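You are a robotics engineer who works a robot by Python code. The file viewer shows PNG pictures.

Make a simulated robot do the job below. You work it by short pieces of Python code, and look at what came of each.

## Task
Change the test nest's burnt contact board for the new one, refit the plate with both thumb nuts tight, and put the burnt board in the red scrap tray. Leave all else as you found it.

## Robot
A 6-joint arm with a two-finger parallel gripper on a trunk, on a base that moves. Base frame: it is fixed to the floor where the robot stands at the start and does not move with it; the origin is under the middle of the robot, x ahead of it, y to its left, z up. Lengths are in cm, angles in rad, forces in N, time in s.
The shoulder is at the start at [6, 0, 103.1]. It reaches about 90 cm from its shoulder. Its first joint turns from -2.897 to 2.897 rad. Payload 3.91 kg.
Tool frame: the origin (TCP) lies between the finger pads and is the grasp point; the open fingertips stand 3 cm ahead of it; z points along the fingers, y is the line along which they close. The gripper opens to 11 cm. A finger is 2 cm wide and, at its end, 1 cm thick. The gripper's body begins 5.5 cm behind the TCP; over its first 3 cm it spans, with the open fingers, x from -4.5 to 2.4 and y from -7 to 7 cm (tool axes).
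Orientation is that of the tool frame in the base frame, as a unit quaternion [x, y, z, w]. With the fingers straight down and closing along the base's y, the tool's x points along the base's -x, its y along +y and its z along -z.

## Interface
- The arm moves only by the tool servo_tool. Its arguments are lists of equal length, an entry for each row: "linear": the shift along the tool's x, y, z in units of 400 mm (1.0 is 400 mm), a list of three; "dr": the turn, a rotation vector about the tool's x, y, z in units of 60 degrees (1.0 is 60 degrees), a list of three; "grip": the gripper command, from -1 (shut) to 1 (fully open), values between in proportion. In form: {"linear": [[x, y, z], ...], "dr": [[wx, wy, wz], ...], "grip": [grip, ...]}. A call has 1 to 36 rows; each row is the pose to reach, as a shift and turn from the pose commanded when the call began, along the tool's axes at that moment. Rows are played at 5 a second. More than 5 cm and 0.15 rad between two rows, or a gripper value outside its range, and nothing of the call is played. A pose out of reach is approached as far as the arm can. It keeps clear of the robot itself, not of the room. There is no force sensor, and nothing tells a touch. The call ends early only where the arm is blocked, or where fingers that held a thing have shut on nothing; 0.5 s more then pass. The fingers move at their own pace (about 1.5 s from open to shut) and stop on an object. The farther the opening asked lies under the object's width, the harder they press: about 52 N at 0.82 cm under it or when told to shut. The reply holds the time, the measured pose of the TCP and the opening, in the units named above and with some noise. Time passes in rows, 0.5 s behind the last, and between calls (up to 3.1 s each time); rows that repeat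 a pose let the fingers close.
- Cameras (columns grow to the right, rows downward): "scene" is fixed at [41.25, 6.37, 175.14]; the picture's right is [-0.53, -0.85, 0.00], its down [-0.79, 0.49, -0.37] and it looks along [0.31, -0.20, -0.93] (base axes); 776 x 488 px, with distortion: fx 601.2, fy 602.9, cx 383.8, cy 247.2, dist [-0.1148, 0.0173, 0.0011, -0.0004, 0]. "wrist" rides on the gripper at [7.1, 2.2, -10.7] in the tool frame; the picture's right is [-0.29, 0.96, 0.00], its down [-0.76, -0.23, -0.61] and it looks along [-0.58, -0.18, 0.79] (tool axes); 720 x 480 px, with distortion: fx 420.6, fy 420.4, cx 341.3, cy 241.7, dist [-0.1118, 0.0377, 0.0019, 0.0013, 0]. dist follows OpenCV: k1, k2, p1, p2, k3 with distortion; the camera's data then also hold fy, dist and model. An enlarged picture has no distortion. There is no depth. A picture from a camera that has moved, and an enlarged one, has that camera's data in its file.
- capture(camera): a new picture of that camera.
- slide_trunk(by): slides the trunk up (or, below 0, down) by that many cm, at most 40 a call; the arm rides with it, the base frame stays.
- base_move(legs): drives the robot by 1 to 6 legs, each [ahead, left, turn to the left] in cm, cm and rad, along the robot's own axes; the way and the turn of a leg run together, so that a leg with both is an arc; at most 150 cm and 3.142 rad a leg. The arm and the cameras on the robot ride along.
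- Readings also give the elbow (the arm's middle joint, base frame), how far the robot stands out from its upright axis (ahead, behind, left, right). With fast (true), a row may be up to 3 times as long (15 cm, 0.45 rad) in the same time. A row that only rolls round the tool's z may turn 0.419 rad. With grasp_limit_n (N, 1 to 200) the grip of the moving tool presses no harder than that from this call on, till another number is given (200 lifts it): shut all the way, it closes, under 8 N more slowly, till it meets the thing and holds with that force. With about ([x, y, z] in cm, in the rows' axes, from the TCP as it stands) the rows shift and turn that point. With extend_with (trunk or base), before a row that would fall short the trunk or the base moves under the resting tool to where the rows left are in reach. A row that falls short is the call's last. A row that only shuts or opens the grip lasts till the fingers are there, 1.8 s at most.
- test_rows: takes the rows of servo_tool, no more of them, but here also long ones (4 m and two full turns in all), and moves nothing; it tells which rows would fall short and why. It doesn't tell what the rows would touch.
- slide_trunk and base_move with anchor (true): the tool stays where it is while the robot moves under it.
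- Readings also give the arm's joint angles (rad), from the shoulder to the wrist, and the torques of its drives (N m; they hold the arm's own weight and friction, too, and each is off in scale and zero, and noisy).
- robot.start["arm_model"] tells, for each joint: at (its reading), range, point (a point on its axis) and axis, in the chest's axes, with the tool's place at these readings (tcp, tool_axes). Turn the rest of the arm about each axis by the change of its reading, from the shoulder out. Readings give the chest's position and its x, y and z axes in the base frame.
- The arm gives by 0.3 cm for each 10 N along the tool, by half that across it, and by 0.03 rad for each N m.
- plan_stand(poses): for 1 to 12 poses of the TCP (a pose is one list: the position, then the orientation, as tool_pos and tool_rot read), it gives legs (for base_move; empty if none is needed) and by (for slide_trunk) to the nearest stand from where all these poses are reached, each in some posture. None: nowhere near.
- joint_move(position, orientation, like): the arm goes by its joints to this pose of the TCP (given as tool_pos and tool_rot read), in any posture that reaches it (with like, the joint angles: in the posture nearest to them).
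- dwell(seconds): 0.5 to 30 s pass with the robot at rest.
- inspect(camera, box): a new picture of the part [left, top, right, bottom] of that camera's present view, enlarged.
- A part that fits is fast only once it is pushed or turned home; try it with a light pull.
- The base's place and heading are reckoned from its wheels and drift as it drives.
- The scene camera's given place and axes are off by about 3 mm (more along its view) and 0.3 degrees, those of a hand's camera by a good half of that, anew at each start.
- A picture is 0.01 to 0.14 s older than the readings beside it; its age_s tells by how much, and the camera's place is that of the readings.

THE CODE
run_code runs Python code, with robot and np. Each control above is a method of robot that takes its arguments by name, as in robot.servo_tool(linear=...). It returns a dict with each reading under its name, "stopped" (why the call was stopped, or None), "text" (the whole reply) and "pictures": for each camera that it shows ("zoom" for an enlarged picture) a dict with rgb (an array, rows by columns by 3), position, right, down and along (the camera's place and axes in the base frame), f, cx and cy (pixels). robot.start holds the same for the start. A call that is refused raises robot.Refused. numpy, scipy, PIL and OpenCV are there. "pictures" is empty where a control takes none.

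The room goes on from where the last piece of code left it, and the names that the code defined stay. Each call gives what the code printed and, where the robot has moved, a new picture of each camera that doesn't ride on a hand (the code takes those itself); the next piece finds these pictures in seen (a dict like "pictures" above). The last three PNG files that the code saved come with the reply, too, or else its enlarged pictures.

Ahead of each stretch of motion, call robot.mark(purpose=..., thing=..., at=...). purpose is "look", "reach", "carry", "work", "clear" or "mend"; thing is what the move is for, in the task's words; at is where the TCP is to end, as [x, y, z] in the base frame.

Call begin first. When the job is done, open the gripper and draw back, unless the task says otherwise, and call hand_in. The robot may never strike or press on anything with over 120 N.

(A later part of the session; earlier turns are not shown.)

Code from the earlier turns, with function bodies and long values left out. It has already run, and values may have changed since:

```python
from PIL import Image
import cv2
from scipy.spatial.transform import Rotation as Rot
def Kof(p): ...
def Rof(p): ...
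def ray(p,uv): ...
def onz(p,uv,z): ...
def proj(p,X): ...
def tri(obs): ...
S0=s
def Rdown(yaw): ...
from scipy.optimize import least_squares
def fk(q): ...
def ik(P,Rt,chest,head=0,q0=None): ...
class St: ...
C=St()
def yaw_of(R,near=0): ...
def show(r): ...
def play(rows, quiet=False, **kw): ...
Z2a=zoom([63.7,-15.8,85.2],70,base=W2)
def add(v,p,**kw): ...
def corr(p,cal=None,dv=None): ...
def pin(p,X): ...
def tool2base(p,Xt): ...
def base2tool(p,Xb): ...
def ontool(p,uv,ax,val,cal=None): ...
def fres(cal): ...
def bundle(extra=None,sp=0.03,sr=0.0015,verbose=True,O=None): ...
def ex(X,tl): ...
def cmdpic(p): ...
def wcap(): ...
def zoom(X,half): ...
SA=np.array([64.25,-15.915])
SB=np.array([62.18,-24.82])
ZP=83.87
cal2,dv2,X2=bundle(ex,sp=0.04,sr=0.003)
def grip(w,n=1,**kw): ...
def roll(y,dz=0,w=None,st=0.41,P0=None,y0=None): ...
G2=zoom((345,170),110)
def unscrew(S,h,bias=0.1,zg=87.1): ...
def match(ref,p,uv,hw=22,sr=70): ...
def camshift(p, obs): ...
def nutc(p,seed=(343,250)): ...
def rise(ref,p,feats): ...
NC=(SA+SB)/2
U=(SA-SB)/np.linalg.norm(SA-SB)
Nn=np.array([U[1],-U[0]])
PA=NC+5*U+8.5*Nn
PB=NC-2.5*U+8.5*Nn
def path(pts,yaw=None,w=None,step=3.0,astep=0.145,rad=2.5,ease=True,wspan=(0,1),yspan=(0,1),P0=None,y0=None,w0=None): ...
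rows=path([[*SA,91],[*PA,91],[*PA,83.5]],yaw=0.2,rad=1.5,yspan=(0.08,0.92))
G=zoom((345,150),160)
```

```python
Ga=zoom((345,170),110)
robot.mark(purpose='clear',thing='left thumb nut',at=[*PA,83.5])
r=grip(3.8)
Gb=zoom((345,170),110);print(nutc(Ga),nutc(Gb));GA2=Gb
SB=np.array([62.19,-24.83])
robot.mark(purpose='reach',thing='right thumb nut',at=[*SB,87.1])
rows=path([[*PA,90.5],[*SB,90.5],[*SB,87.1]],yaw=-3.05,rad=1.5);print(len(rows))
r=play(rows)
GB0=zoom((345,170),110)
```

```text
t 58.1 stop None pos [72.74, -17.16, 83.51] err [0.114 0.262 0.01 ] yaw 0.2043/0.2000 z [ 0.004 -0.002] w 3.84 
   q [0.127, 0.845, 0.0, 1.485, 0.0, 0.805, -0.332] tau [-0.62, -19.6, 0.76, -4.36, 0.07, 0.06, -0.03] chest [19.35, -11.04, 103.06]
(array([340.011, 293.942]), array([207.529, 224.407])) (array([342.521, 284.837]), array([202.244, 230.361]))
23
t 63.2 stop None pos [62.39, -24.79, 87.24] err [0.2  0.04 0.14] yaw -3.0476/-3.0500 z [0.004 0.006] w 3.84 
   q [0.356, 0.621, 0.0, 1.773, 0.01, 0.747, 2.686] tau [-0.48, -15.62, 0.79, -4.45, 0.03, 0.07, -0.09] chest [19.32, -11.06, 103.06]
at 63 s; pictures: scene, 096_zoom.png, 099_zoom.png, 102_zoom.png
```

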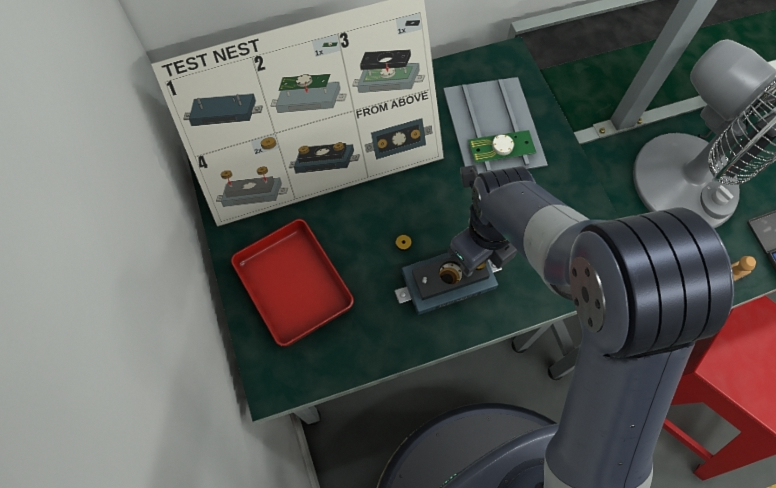

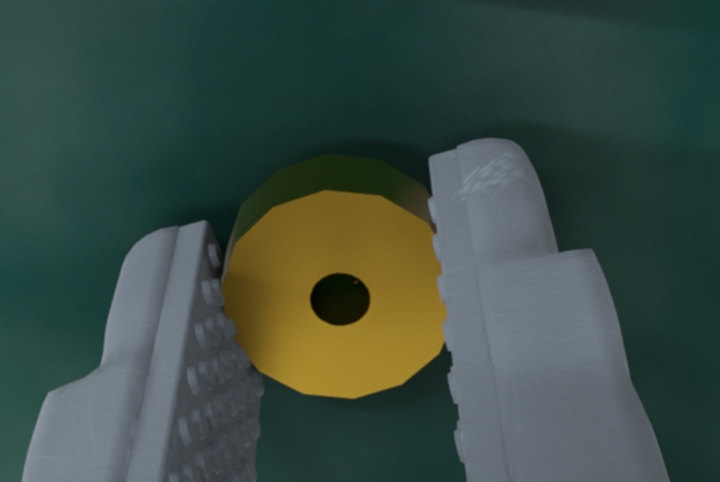

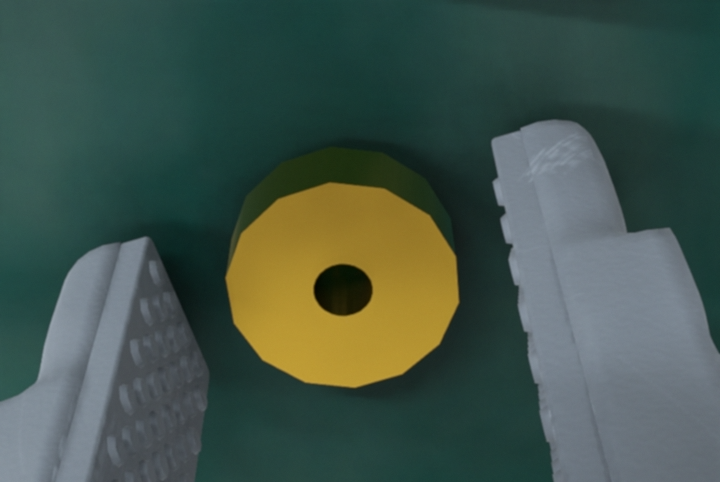

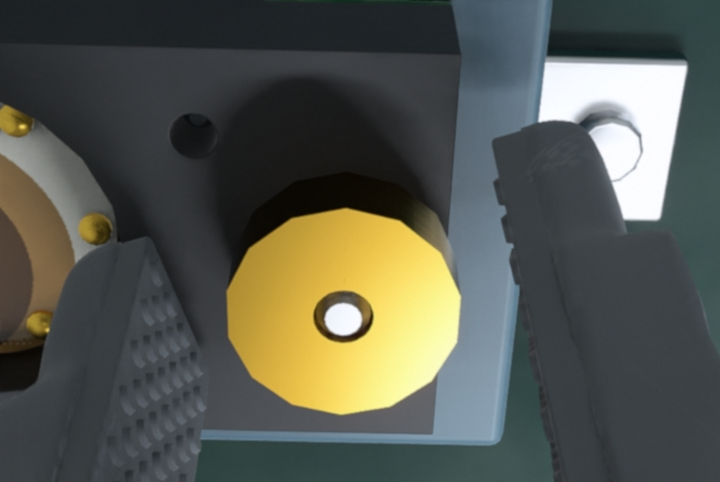

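```python
add(5,GB0,B=(343.5,319),pBR=(460,55),pFR=(433,434),key=(194,136),g1=(15,121),g2=(95,228))
Y0,Y1=-3.25,2.52
robot.mark(purpose='work',thing='right thumb nut',at=[*SB,87.6])
r=play([(C.P,C.yaw,0)]+roll(Y1,dz=0.12,w=0));hB=0.089
GT=[zoom((345,170),110)];print(nutc(GT[-1]))
for k in range(3):
    if r['stopped']:break
    r=unscrew(SB,hB,bias=0.05 if k<2 else 0.15);hB+=0.092
    GT.append(zoom((345,170),110));print(nutc(GT[-1]))
```

```text
t 67.1 stop None pos [62.32, -24.89, 87.3] err [ 0.13 -0.06  0.08] yaw 2.5259/2.5200 z [ 0.004 -0.001] w 2.3 
   q [0.353, 0.618, 0.0, 1.777, -0.002, 0.744, -2.878] tau [-1.31, -15.24, 0.64, -3.42, 0.31, 0.25, -0.09] chest [19.32, -11.07, 103.06]
(array([353.449, 300.413]), array([213.473, 249.809]))
t 74.7 stop None pos [62.3, -24.82, 87.39] err [0.11 0.01 0.06] yaw 2.5215/2.5200 z [ 0. -0.] w 2.45 
   q [0.354, 0.616, 0.0, 1.775, 0.002, 0.749, -2.876] tau [-1.35, -16.52, 0.74, -4.26, 0.05, 0.1, -0.11] chest [19.33, -11.07, 103.06]
(array([354.69 , 303.552]), array([212.288, 256.152]))
t 82.6 stop None pos [62.33, -24.79, 87.44] err [0.14  0.04  0.018] yaw 2.5215/2.5200 z [-0.001 -0.002] w 2.44 
   q [0.353, 0.613, 0.0, 1.775, -0.002, 0.75, -2.875] tau [-1.06, -16.15, 0.64, -4.27, 0.34, 0.26, -0.03] chest [19.34, -11.07, 103.06]
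(array([354.611, 299.743]), array([212.042, 256.774]))
t 90.2 stop None pos [62.28, -24.76, 87.44] err [ 0.09   0.07  -0.174] yaw 2.5240/2.5200 z [-0.002  0.001] w 2.28 
   q [0.353, 0.613, 0.0, 1.777, 0.0, 0.752, -2.876] tau [-1.11, -17.84, 0.72, -6.34, 0.12, -0.24, -0.02] chest [19.31, -11.07, 103.06]
(array([351.573, 298.139]), array([215.917, 249.187]))
at 90 s; pictures: scene, 109_zoom.png, 112_zoom.png, 115_zoom.png
```

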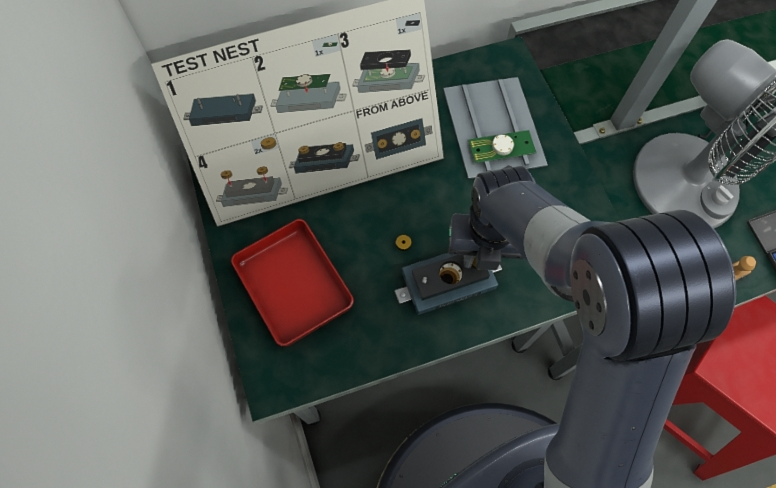

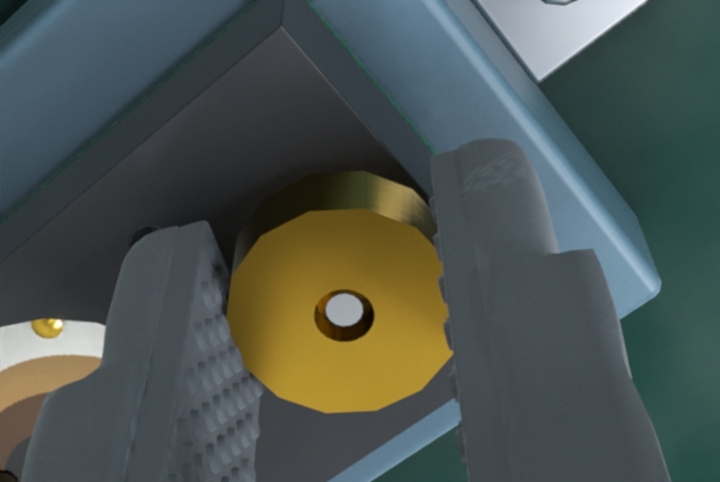

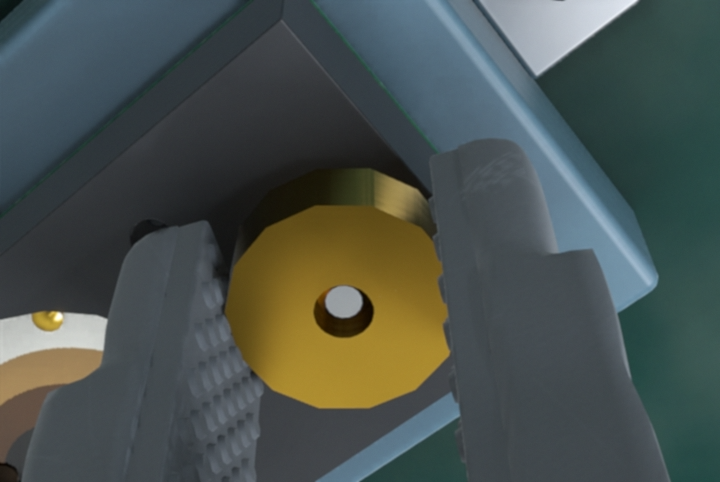

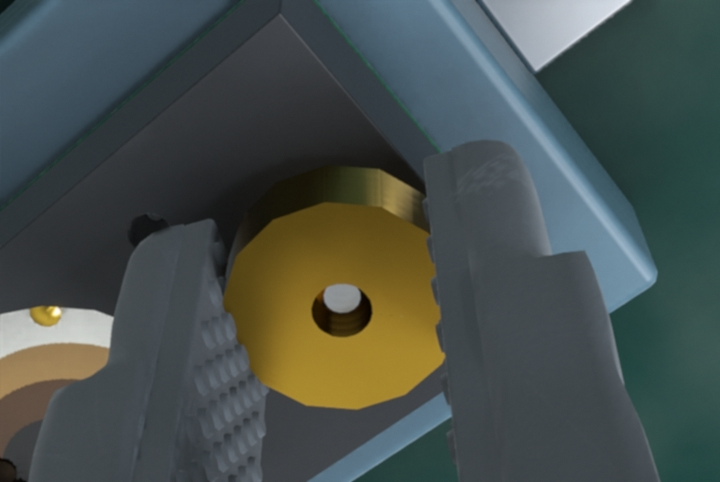

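```python
r=unscrew(SB,hB,bias=0.2);hB+=0.092
GT.append(zoom((345,170),110));print(nutc(GT[-1]))
```

```text
t 98.2 stop None pos [62.34, -24.78, 87.74] err [ 0.15   0.05  -0.016] yaw 2.5240/2.5200 z [0.005 0.003] w 2.45 
   q [0.356, 0.604, 0.0, 1.777, 0.005, 0.756, -2.885] tau [0.06, -15.57, 0.69, -4.86, 0.04, -0.05, 0.0] chest [19.32, -11.05, 103.06]
(array([355.791, 297.289]), array([214.199, 263.694]))
at 98 s; pictures: scene, 119_zoom.png
```

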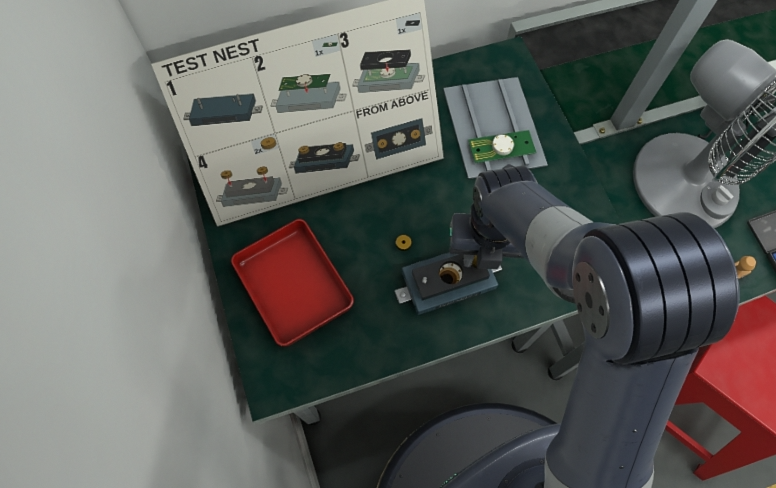

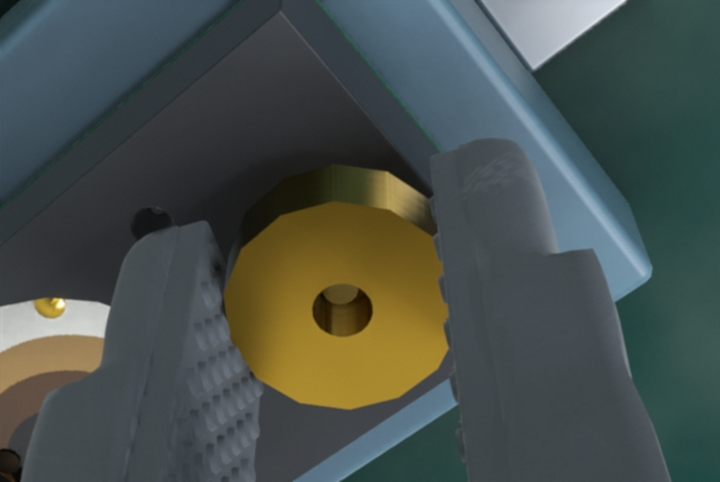

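```python
YN=np.arctan2(Nn[1],Nn[0])+np.pi/2;print(YN)
robot.mark(purpose='carry',thing='right thumb nut',at=[*PB,83.15])
rows=[(C.P+[0,0,0.3],C.yaw,0)]+path([[*SB,90.7],[*PB,90.7],[*PB,83.5]],yaw=1.6,rad=1.5,step=2.2,yspan=(0.15,0.9),P0=C.P+[0,0,0.3])+[(np.array([*PB,83.15]),1.6,0)];print(len(rows))
r=play(rows)
Ga=zoom((345,170),110);print(nutc(Ga))
if not r['stopped']:
    robot.mark(purpose='clear',thing='right thumb nut',at=[*PB,83.15])
    r=grip(3.8)
    GB2=zoom((345,170),110);print(nutc(GB2))
    robot.mark(purpose='reach',thing='plate',at=[*NC,90])
    r=play(path([[*PB,90.5],[*NC,90]],yaw=YN,w=6.6,rad=2,step=2.5,wspan=(0.3,1)))
    V6=zoom((345,150),230)
```

```text
1.3423987918471965
13
t 101.1 stop None pos [71.11, -24.55, 83.16] err [0.182 0.177 0.01 ] yaw 1.6047/1.6000 z [-0.003 -0.   ] w 2.45 
   q [0.284, 0.855, 0.0, 1.48, 0.0, 0.806, -1.892] tau [-0.26, -18.92, 0.62, -4.98, -0.01, -0.12, -0.11] chest [19.34, -11.05, 103.07]
(array([342.351, 304.901]), array([207.798, 221.613]))
t 101.6 stop None pos [71.08, -24.55, 83.14] err [ 0.152  0.177 -0.01 ] yaw 1.6047/1.6000 z [-0.004  0.001] w 3.81 
   q [0.284, 0.857, 0.0, 1.482, 0.0, 0.805, -1.892] tau [-0.37, -19.33, 0.59, -4.67, 0.05, 0.1, -0.07] chest [19.35, -11.06, 103.06]
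(array([338.079, 311.764]), array([205.024, 235.894]))
t 103.8 stop None pos [63.21, -20.27, 90.06] err [-0.005  0.098  0.06 ] yaw 1.3454/1.3424 z [ 0.007 -0.002] w 6.62 
   q [0.236, 0.545, 0.0, 1.78, 0.0, 0.81, -1.581] tau [-0.26, -14.7, 0.76, -4.77, 0.12, 0.12, -0.1] chest [19.31, -11.04, 103.06]
at 104 s; pictures: scene, 123_zoom.png, 126_zoom.png, 129_zoom.png
```

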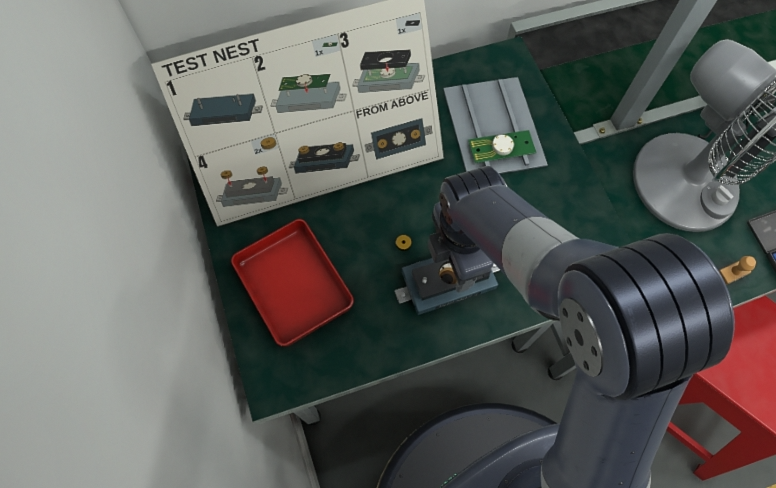

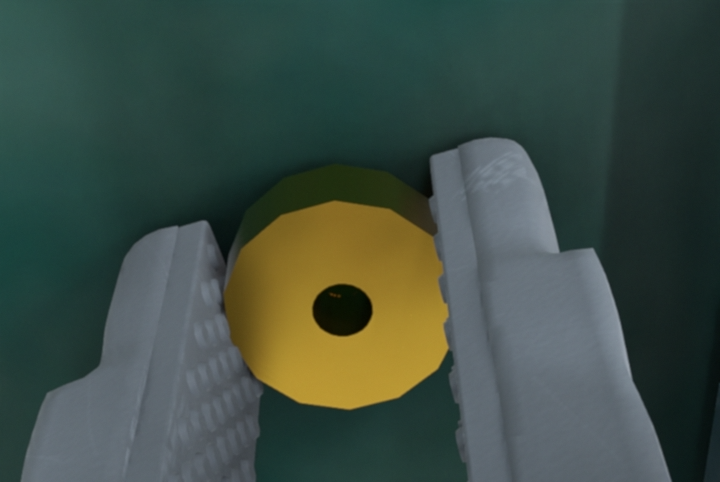

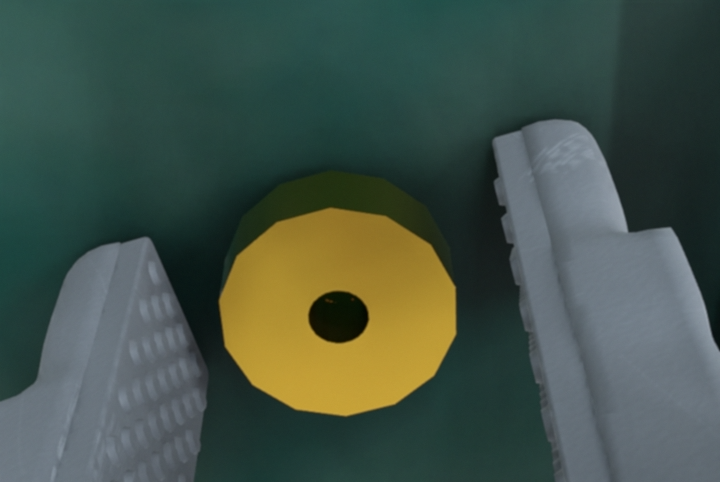

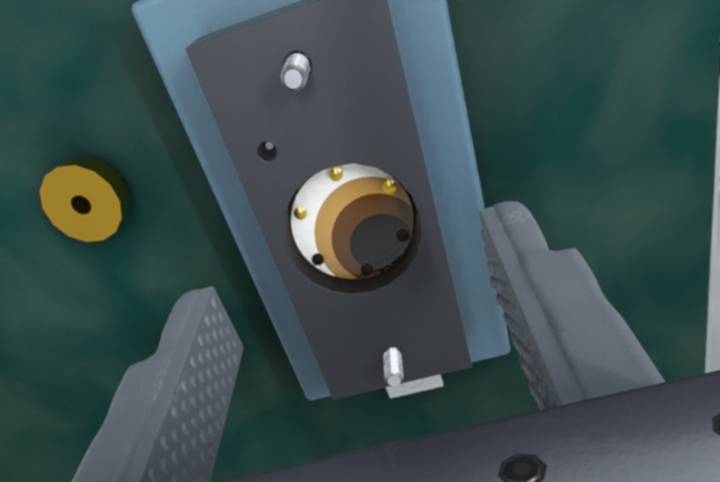

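```python
V6b=zoom([*SB,84.3],45);V6a=zoom([*SA,84.3],45)
def zdown(p,Xt,uv):
    r=least_squares(lambda z:pin(p,Xt-[0,0,z[0]])[0]-uv,[1.]);return r.x,r.fun
print(zdown(corr(GB0),onz(corr(GB0),(460,55),ZP),(452,1)))
p=corr(cmdpic(Z2a));print(zdown(p,onz(p,(126,190),ZP),(139,143)))
p=corr(G2);print(zdown(p,onz(p,(141,123),ZP),(157,69)))
print(pin(corr(V6b),X2['B']),pin(corr(V6a),X2['A']))
```

```text
(array([1.723]), array([-2.05 ,  0.384]))
(array([1.581]), array([-1.444, -0.352]))
(array([1.608]), array([0.252, 0.076]))
[[340.44  291.229]] [[359.955 337.239]]
at 104 s; pictures: 132_zoom.png, 134_zoom.png
```

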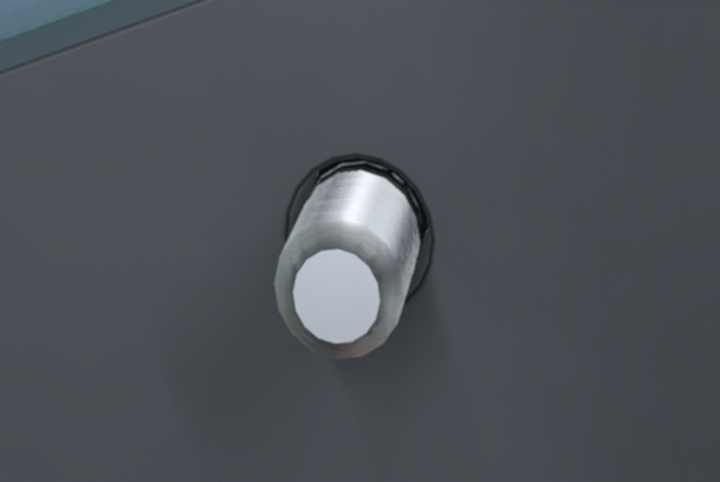

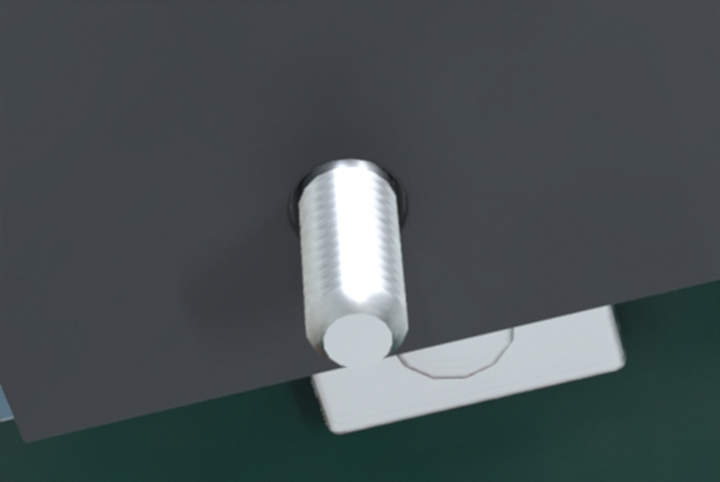

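```python
add(6,V6b,B=(336.5,296.5));add(6,V6a,A=(357.5,341),pBL=(24,442));add(6,V6,pBR=(187,51),pFL=(471,366),key=(267.5,151),g1=(301,213),g2=(336,173.5),g3=(389.5,186),d1=(402,236),d2=(367,269),d3=(318,259))
robot.mark(purpose='reach',thing='plate',at=[*NC,85.65])
r=play(path([[*NC,85.65]],step=1.5))
V7=zoom((345,160),230)
r=grip(0,grasp_limit_n=35)
V8=zoom((345,160),230);V8b=zoom([*SB,84.3],45);V8a=zoom([*SA,84.3],45)
```

```text
t 104.9 stop None pos [63.29, -20.03, 85.64] err [ 0.075  0.337 -0.01 ] yaw 1.3426/1.3424 z [ 0.007 -0.002] w 6.62 
   q [0.234, 0.648, 0.0, 1.801, 0.0, 0.688, -1.58] tau [-0.14, -15.91, 0.69, -3.63, 0.07, 0.01, -0.08] chest [19.33, -11.05, 103.06]
t 106.2 stop None pos [63.32, -20.03, 85.61] err [ 0.105  0.337 -0.04 ] yaw 1.3426/1.3424 z [ 0.006 -0.001] w 4.93 
   q [0.232, 0.649, 0.0, 1.798, 0.0, 0.689, -1.578] tau [-0.72, -16.17, 0.71, -3.69, 0.06, 0.0, -0.05] chest [19.33, -11.05, 103.06]
at 106 s; pictures: scene, 140_zoom.png, 142_zoom.png, 144_zoom.png
```

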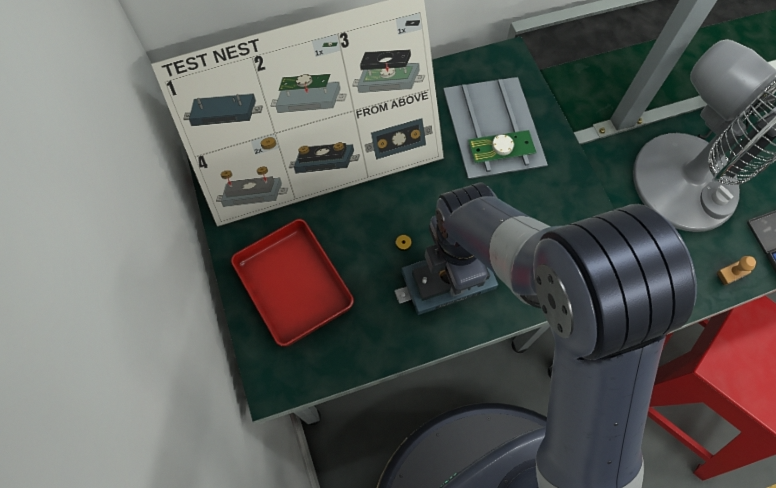

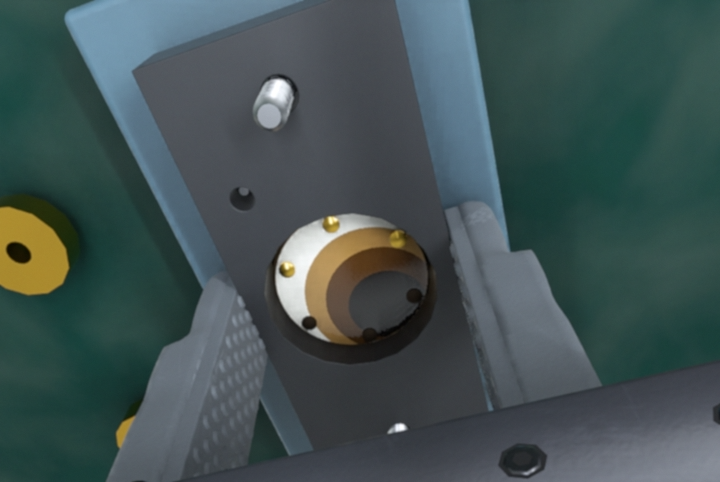

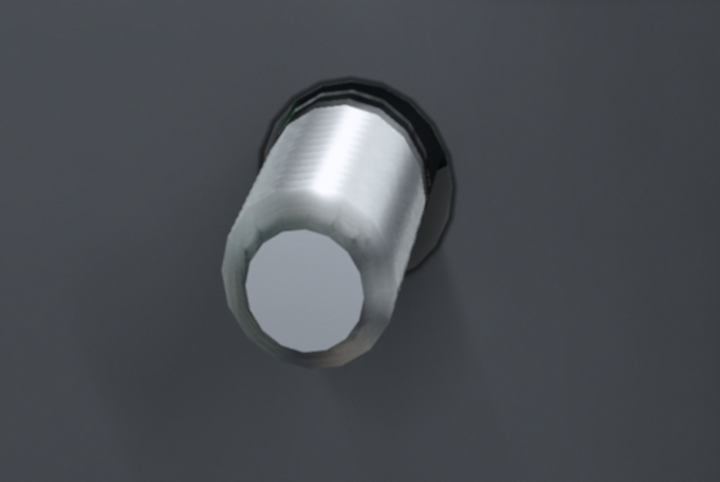

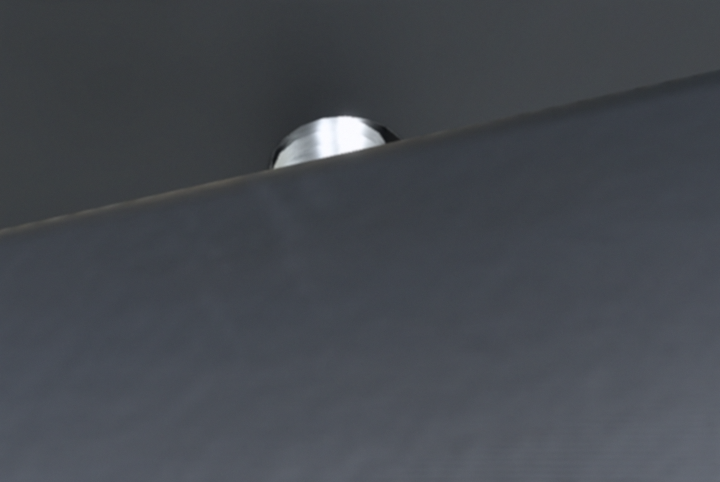

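```python
PP=NC-14.5*U+4.5*Nn;print(PP)
robot.mark(purpose='carry',thing='plate',at=[*PP,83.35])
r=play(path([[*NC,89.2]],step=0.8))
V9=zoom((345,160),230);V9b=zoom(tool2base(wcap(),[4.58,0,1.8]),45)
```

```text
[ 64.315 -35.51 ]
t 107.7 stop None pos [63.32, -20.32, 89.08] err [ 0.105  0.047 -0.12 ] yaw 1.3442/1.3424 z [ 0.002 -0.003] w 4.93 
   q [0.236, 0.567, 0.0, 1.778, -0.002, 0.794, -1.58] tau [-0.06, -15.67, 0.62, -4.98, 0.0, 0.12, -0.09] chest [19.32, -11.04, 103.06]
at 108 s; pictures: scene, 148_zoom.png, 151_zoom.png
```

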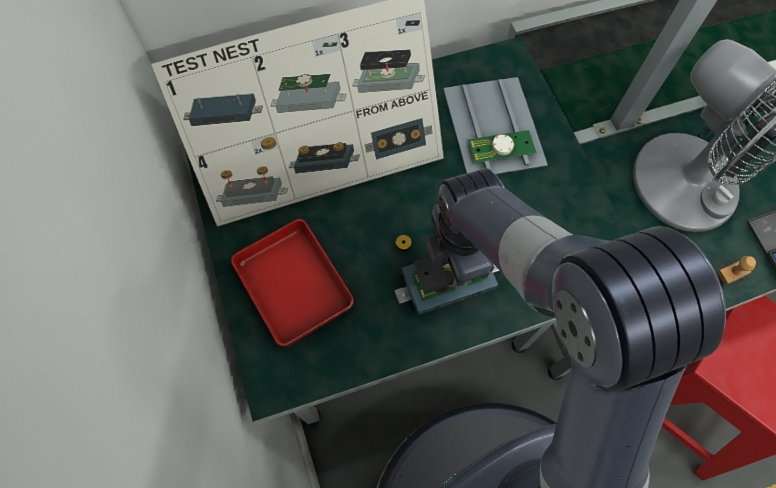

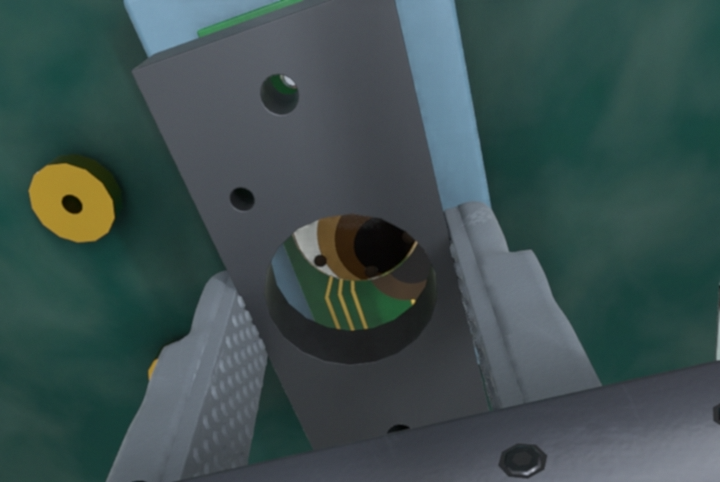

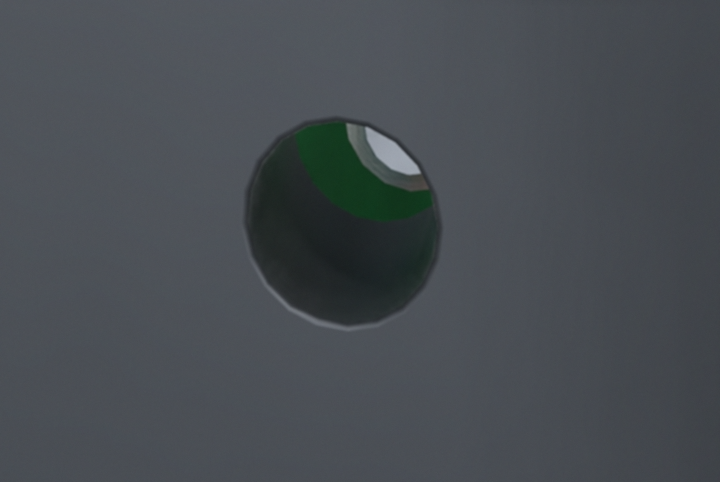

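```python
V9f=wcap();V9c=zoom((300,60),130)
r=play(path([[*NC,90.3],[*PP,90.3],[*PP,83.7]],rad=2.5,step=2.8)+[(np.array([*PP,83.3]),YN,0)])
if not r['stopped']:
    V10=zoom((345,160),230)
    robot.mark(purpose='clear',thing='plate',at=[*PP,83.3])
    r=grip(6.6)
    V11=zoom((345,160),230)
    robot.mark(purpose='reach',thing='burnt contact board',at=[*NC,88.6])
    r=play(path([[*PP,90.3],[*NC,90.3],[*NC,88.6]],rad=2.5,step=3))
    V12=zoom((345,160),230);V12f=wcap()
```

```text
t 110.6 stop None pos [64.43, -35.3, 83.38] err [0.115 0.21  0.08 ] yaw 1.3442/1.3424 z [ 0.001 -0.002] w 4.93 
   q [0.555, 0.82, 0.0, 1.55, 0.0, 0.768, -1.901] tau [-0.77, -18.61, 0.72, -5.02, 0.02, 0.08, 0.01] chest [19.33, -11.09, 103.06]
t 111.1 stop None pos [64.45, -35.42, 83.39] err [0.135 0.09  0.09 ] yaw 1.3442/1.3424 z [ 0.002 -0.003] w 6.59 
   q [0.553, 0.822, 0.0, 1.546, 0.0, 0.771, -1.899] tau [-0.47, -19.17, 0.76, -4.19, 0.03, 0.06, -0.04] chest [19.33, -11.09, 103.06]
t 113.5 stop None pos [63.3, -20.33, 88.62] err [0.085 0.038 0.02 ] yaw 1.3442/1.3424 z [ 0.002 -0.003] w 6.59 
   q [0.236, 0.579, 0.0, 1.782, -0.002, 0.778, -1.58] tau [-0.21, -15.16, 0.63, -4.37, 0.14, 0.06, -0.08] chest [19.33, -11.05, 103.06]
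at 114 s; pictures: scene, 158_zoom.png, 161_zoom.png, 164_zoom.png
```

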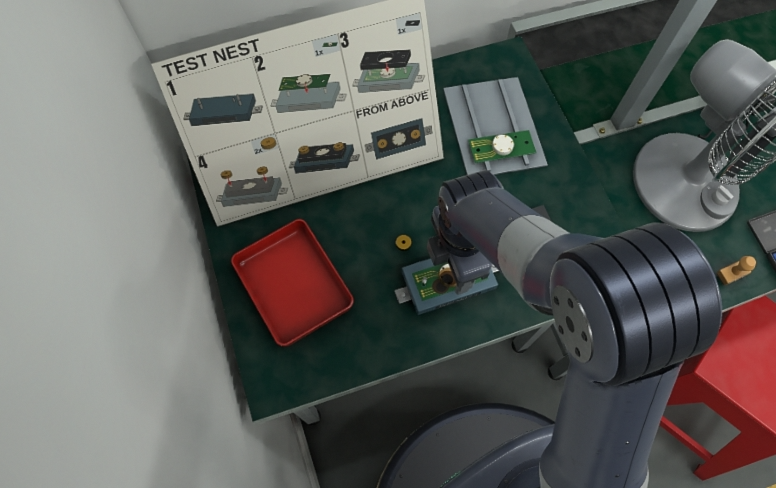

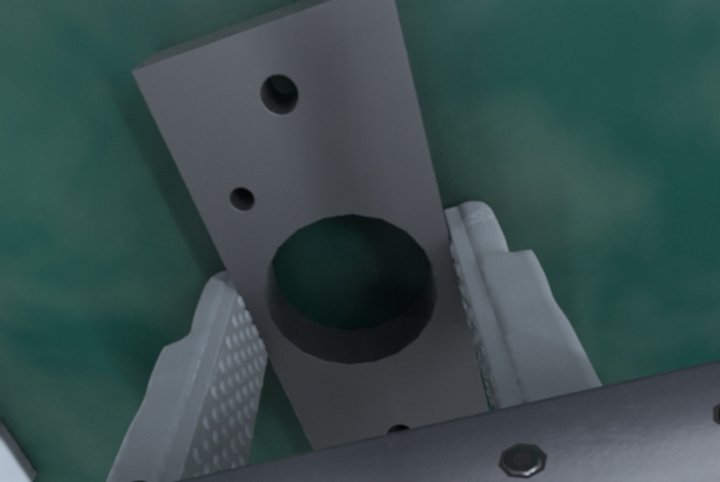

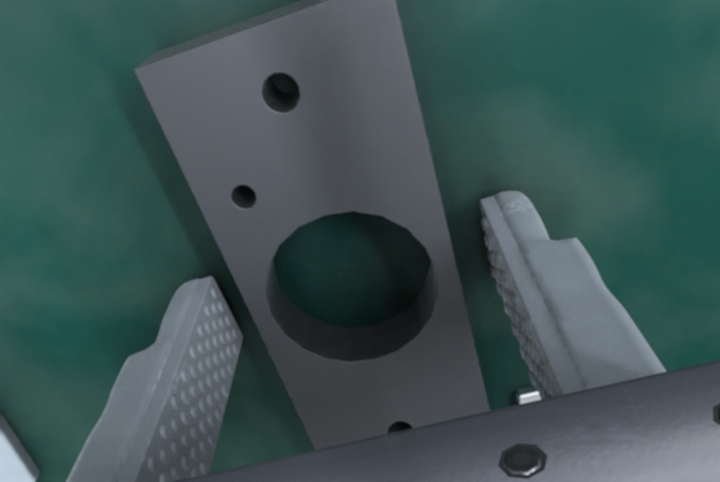

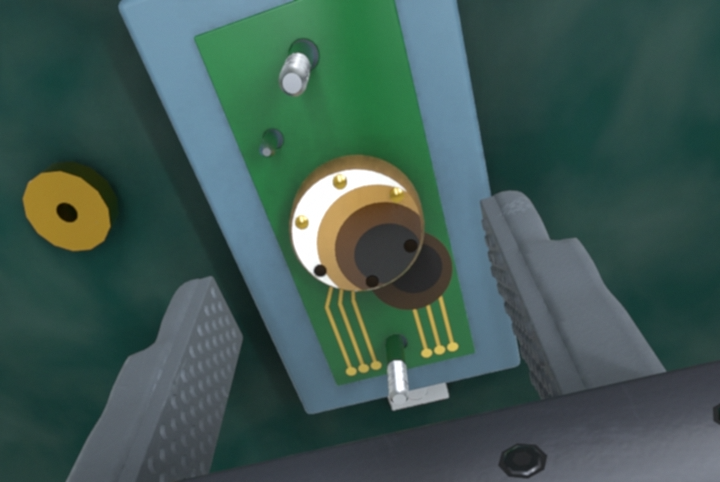

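```python
V12b=zoom([*SB,83.5],60);V12a=zoom([*SA,83.5],60)
robot.mark(purpose='reach',thing='burnt contact board',at=[*NC,85.5])
r=play(path([[*NC,85.5]],w=5.4,step=1.2))
r=grip(0,grasp_limit_n=30)
V13=zoom((345,160),230)
robot.mark(purpose='carry',thing='burnt contact board',at=[76.3,2.3,84])
r=play(path([[*NC,89.2]],step=0.8))
V14=zoom((345,160),230)
for i,p in enumerate([V12b,V13,V14]): Image.fromarray(p['rgb']).save(f'a{i}.png')
```

```text
t 114.8 stop None pos [63.34, -20.38, 85.49] err [ 0.125 -0.012 -0.01 ] yaw 1.3442/1.3424 z [0.002 0.001] w 5.42 
   q [0.239, 0.654, 0.0, 1.792, 0.005, 0.695, -1.588] tau [-0.92, -15.6, 0.76, -4.15, 0.01, 0.01, 0.0] chest [19.32, -11.05, 103.06]
t 116.2 stop None pos [63.34, -20.27, 85.61] err [0.125 0.098 0.11 ] yaw 1.3454/1.3424 z [ 0.001 -0.002] w 3.68 
   q [0.236, 0.653, 0.0, 1.792, -0.002, 0.693, -1.581] tau [-0.21, -15.55, 0.68, -4.55, 0.03, -0.05, -0.07] chest [19.32, -11.04, 103.06]
t 118.0 stop None pos [63.16, -20.29, 89.29] err [-0.055  0.078  0.09 ] yaw 1.3454/1.3424 z [ 0.004 -0.002] w 3.68 
   q [0.236, 0.564, 0.0, 1.78, -0.002, 0.794, -1.581] tau [-0.67, -14.63, 0.75, -4.95, 0.03, 0.09, -0.01] chest [19.32, -11.04, 103.06]
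at 118 s; pictures: scene, a0.png, a1.png, a2.png
```

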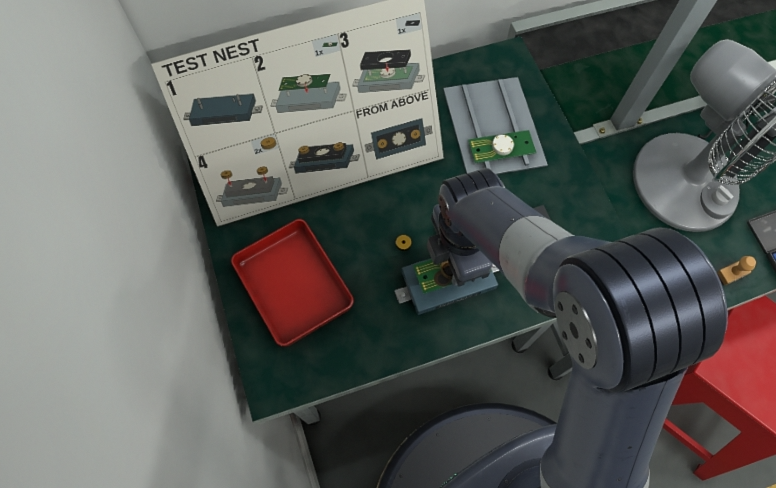

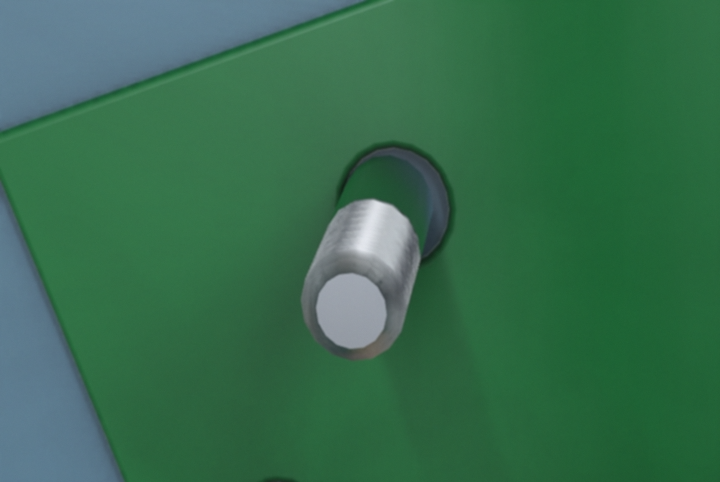

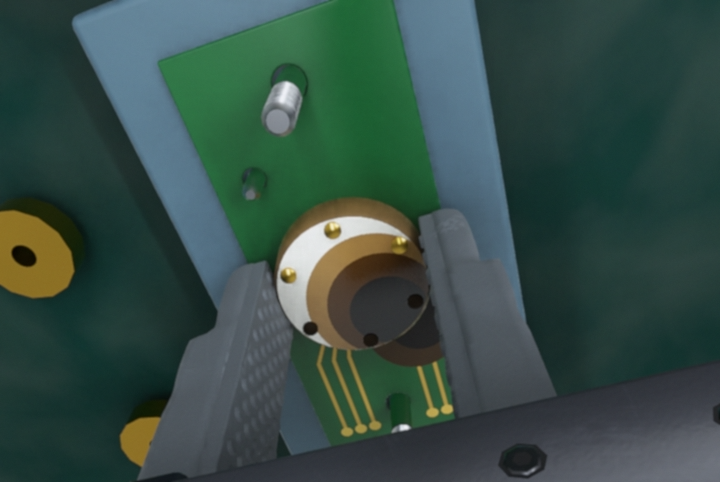

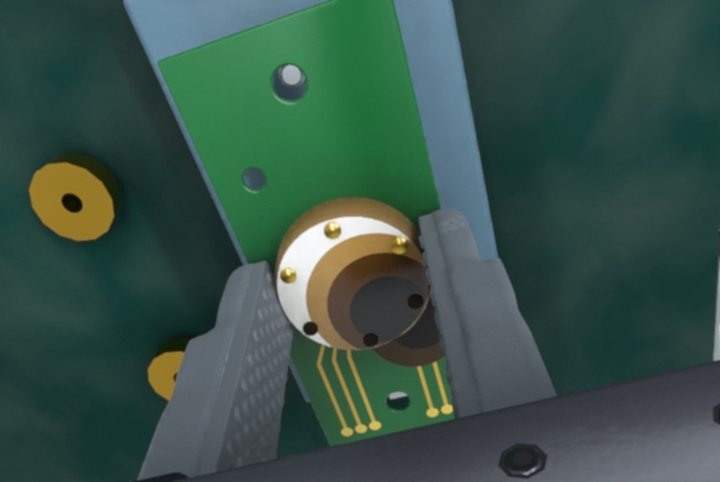

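```python
V14f=wcap();V14b=zoom((298,68),45);V14a=zoom((370,264),45);V14c=zoom((300,60),130)
OFF=np.array([0.56,-0.68,0])
rim=np.array([onz(S0,uv,82.8)+OFF for uv in [(230,258),(302,217),(356,302),(282,348)]]);print(rim,rim.mean(0))
PT=rim.mean(0)[:2]
robot.mark(purpose='carry',thing='burnt contact board',at=[*PT,83.7])
r=play(path([[*NC,90.8],[*PT,90.8],[*PT,87.5]],yaw=0.25,rad=2.5,step=3.2,yspan=(0.1,0.92)))
V15=wcap();Image.fromarray(V15['rgb']).save('a2.png')
Image.fromarray(V14b['rgb']).save('a0.png');Image.fromarray(V14a['rgb']).save('a1.png')
```

```text
[[84.782  8.899 82.8  ]
 [84.93  -4.85  82.8  ]
 [67.345 -4.969 82.8  ]
 [67.044  8.677 82.8  ]] [76.025  1.939 82.8  ]
t 121.2 stop None pos [76.05, 2.22, 87.65] err [0.025 0.281 0.15 ] yaw 0.2507/0.2500 z [0.004 0.002] w 3.68 
   q [-0.258, 0.866, 0.0, 1.283, 0.002, 0.991, 0.007] tau [-0.52, -21.39, 0.63, -5.46, 0.02, 0.11, -0.07] chest [19.36, -10.99, 103.06]
at 121 s; pictures: scene, a2.png, a0.png, a1.png
```

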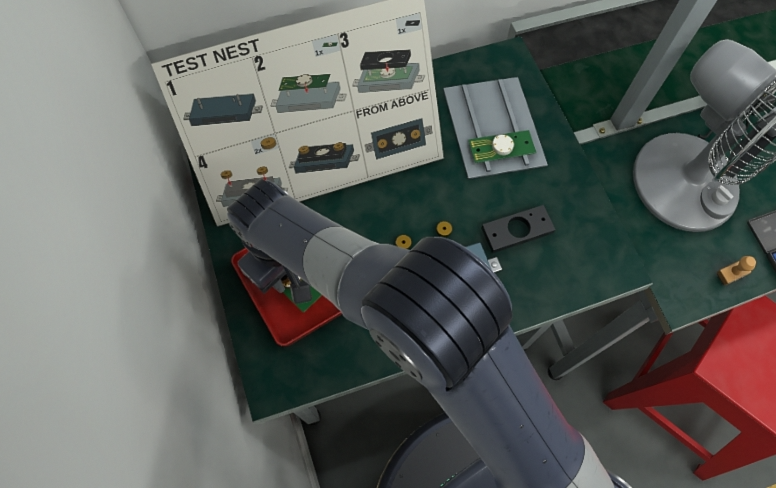

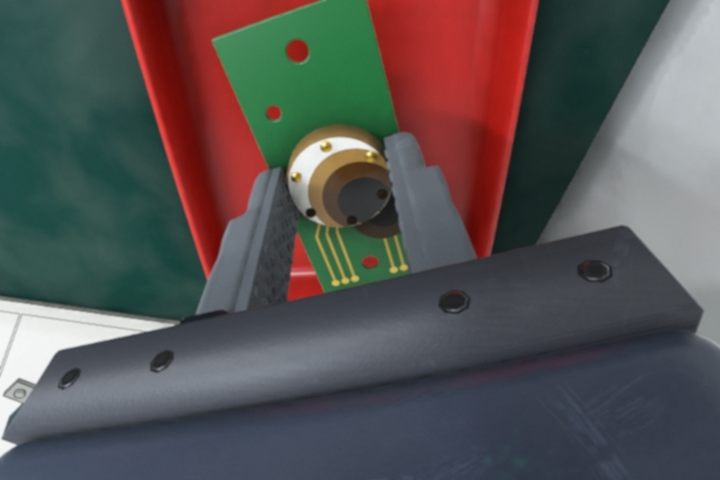

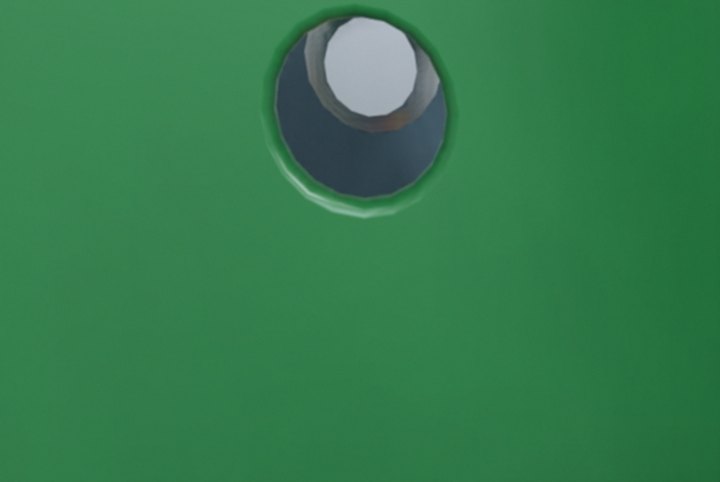

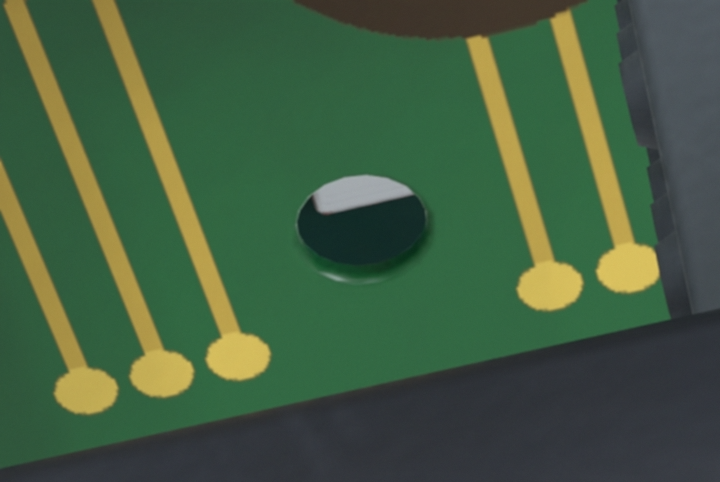

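```python
r=play(path([[*PT,84.0]],step=1.4)+[(np.array([*PT,83.7]),C.yaw,0)])
if not r['stopped']:
    robot.mark(purpose='clear',thing='burnt contact board',at=[*PT,83.7])
    r=grip(5.4)
    V16=zoom((345,160),230)
    PN=np.array([78.78,-42.65]);YB=1.204
    robot.mark(purpose='reach',thing='new contact board',at=[*PN,87.5])
    r=play(path([[*PT,91],[*PN,91],[*PN,87.5]],yaw=YB,rad=3,step=4.4,yspan=(0.12,0.95)))
    V17=zoom((345,160),230)
```

```text
t 122.4 stop None pos [76.03, 2.12, 83.83] err [0.005 0.181 0.13 ] yaw 0.2507/0.2500 z [0.004 0.002] w 3.68 
   q [-0.257, 0.935, 0.0, 1.288, 0.002, 0.916, 0.005] tau [-0.22, -20.95, 0.74, -4.94, 0.09, 0.12, -0.03] chest [19.36, -10.99, 103.06]
t 122.9 stop None pos [76.03, 2.1, 83.85] err [0.005 0.161 0.15 ] yaw 0.2507/0.2500 z [0.002 0.   ] w 5.39 
   q [-0.257, 0.935, 0.0, 1.288, 0.002, 0.918, 0.005] tau [-0.25, -20.75, 0.68, -5.38, 0.11, 0.13, -0.09] chest [19.36, -10.99, 103.06]
t 127.1 stop None pos [78.89, -42.47, 87.5] err [0.11 0.18 0.  ] yaw 1.2038/1.2040 z [0. 0.] w 5.39 
   q [0.531, 1.108, 0.0, 0.799, 0.0, 1.232, -1.735] tau [-0.45, -25.02, 0.85, -6.33, 0.04, 0.02, 0.03] chest [19.52, -11.18, 102.99]
at 127 s; pictures: scene, 192_zoom.png, 195_zoom.png
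```

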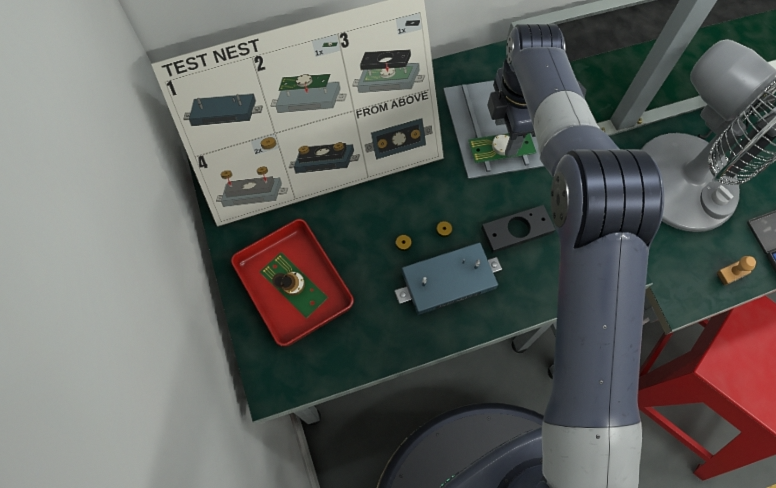

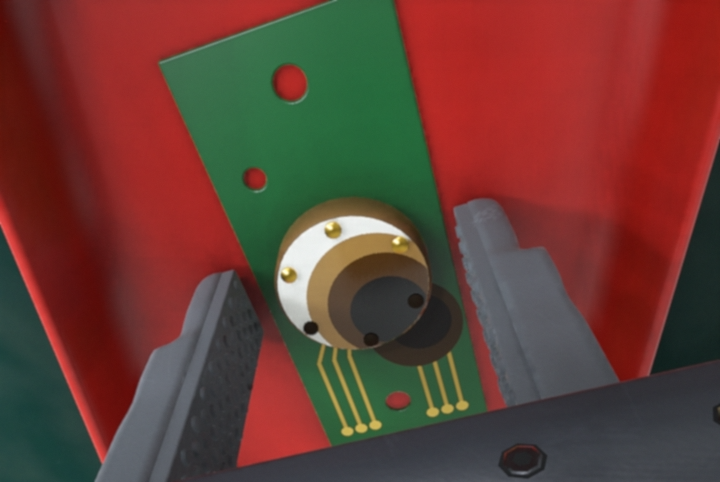

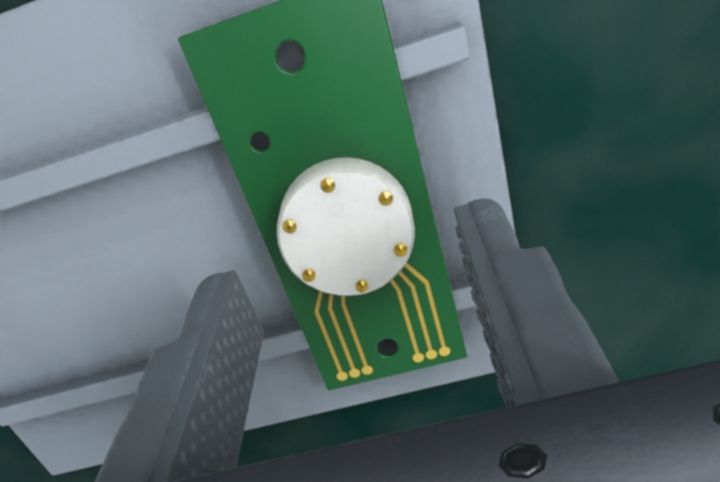

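```python
def toolpic(p,cal=None):
    q=corr(p,cal);Ri=Rot.from_quat(p['tq']).inv()
    q['position']=Ri.apply(q['position']-p['tp'])
    for k in('right','down','along'): q[k]=Ri.apply(q[k])
    return q
def circ(p,c,z,r0,r1,arc=(0,360),pol=0,ch=None,n=72):
    # fit a circle in the plane z (frame of p) to the strongest radial edge
    im=cv2.GaussianBlur(p['rgb'].astype(np.float32),(0,0),0.8)
    if ch is not None: im=(im@np.array(ch,np.float32))[...,None]
    c=np.array(c[:2],float)
    for it in range(3):
        th=np.radians(np.linspace(*arc,n,endpoint=False));rr=np.linspace(r0,r1,80)
        Xs=np.stack([c[0]+np.outer(np.cos(th),rr),c[1]+np.outer(np.sin(th),rr),np.full((n,80),z)],-1)
        uv=pin(p,Xs.reshape(-1,3)).reshape(n,80,2).astype(np.float32)
        S=cv2.remap(im,uv[...,0],uv[...,1],cv2.INTER_LINEAR,borderMode=cv2.BORDER_REPLICATE).reshape(n,80,-1)
        from scipy.ndimage import gaussian_filter1d
        g=gaussian_filter1d(S,1.5,axis=1,order=1);g=np.linalg.norm(g,axis=2) if pol==0 else pol*g.sum(2)
        E=Xs[np.arange(n),g.argmax(1),:2]
        f=least_squares(lambda x:np.linalg.norm(E-x[:2],axis=1)-x[2],[*c,(r0+r1)/2],loss='cauchy',f_scale=0.006);c=f.x[:2]
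    return np.r_[c,z],round(f.x[2],3),round(float(np.median(np.abs(f.fun))),4)
t14=toolpic(V14);t17=toolpic(V17)
f14=[(290,83),(254,179.5),(398.5,401),(160,63),(347.5,432),(361,429),(375.5,426),(432.5,413),(447,409.5)]
f17=[(290.5,56.5),(260.5,142),(388,348),(178.5,39),(342,376.5),(354.5,373.5),(367.5,370.5),(418.5,358),(431.5,354.5)]
M=np.array([onz(t14,uv,3.25) for uv in f14]);print(M,np.linalg.norm(M[0]-M[2]))
def pose4(p,M,uvs):
    f=least_squares(lambda x:(pin(p,Rot.from_euler('z',x[3]).apply(M)+x[:3])-np.array(uvs)).ravel(),np.zeros(4));return f.x,np.abs(f.fun).max()
d,e=pose4(t17,M,f17);print(d,e)
print(C.P+C.R.apply(d[:3]),C.yaw-d[3])
print(circ(t14,(0,0),2.3,1.7,2.2,arc=(-100,0)), np.mean([onz(t14,uv,2.25) for uv in [(289,275),(332.5,230),(400,245),(415,301.5),(371,340),(310.5,328)]],0))
print(np.mean([onz(t17,uv,2.25+d[2]) for uv in [(290,226),(328,185),(386,198),(401,250),(362,285.5),(309,275)]],0))
```

```text
[[ 4.563  0.02   3.25 ]
 [ 2.866 -1.5    3.25 ]
 [-4.582  0.023  3.25 ]
 [ 5.701 -2.413  3.25 ]
 [-5.337 -1.796  3.25 ]
 [-5.338 -1.361  3.25 ]
 [-5.348 -0.901  3.25 ]
 [-5.339  0.885  3.25 ]
 [-5.329  1.331  3.25 ]] 9.14488931166897
[ 0.063 -0.198  2.774 -0.003] 1.1559097880752915
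[ 78.943 -42.78   84.726] 1.2066970099208623
(array([ 0.015, -0.018,  2.3  ]), np.float64(1.805), 0.0029) [0.005 0.015 2.25 ]
[ 0.061 -0.173  5.024]
at 127 s; pictures: none, as the robot has not moved
```

```python
PN=np.array([78.93,-42.78]);YB=1.2067
robot.mark(purpose='reach',thing='new contact board',at=[*PN,84.75])
r=play(path([[*PN,84.75]],yaw=YB,w=5.0,step=1.1))
V18=zoom((345,160),230)
r=grip(0,grasp_limit_n=30)
V19=zoom((345,160),230)
```

```text
t 128.3 stop None pos [79.09, -42.66, 84.88] err [0.16 0.12 0.13] yaw 1.2098/1.2067 z [ 0.001 -0.002] w 5.1 
   q [0.529, 1.154, 0.0, 0.794, 0.0, 1.194, -1.742] tau [-0.81, -24.53, 0.7, -6.09, 0.08, -0.01, 0.0] chest [19.52, -11.19, 102.99]
t 129.6 stop None pos [79.18, -42.51, 84.72] err [ 0.25  0.27 -0.03] yaw 1.2098/1.2067 z [ 0.002 -0.003] w 3.68 
   q [0.527, 1.148, 0.0, 0.803, -0.002, 1.187, -1.74] tau [-0.74, -24.62, 0.69, -6.67, 0.0, 0.1, 0.03] chest [19.52, -11.19, 102.99]
at 130 s; pictures: scene, 199_zoom.png, 202_zoom.png
```

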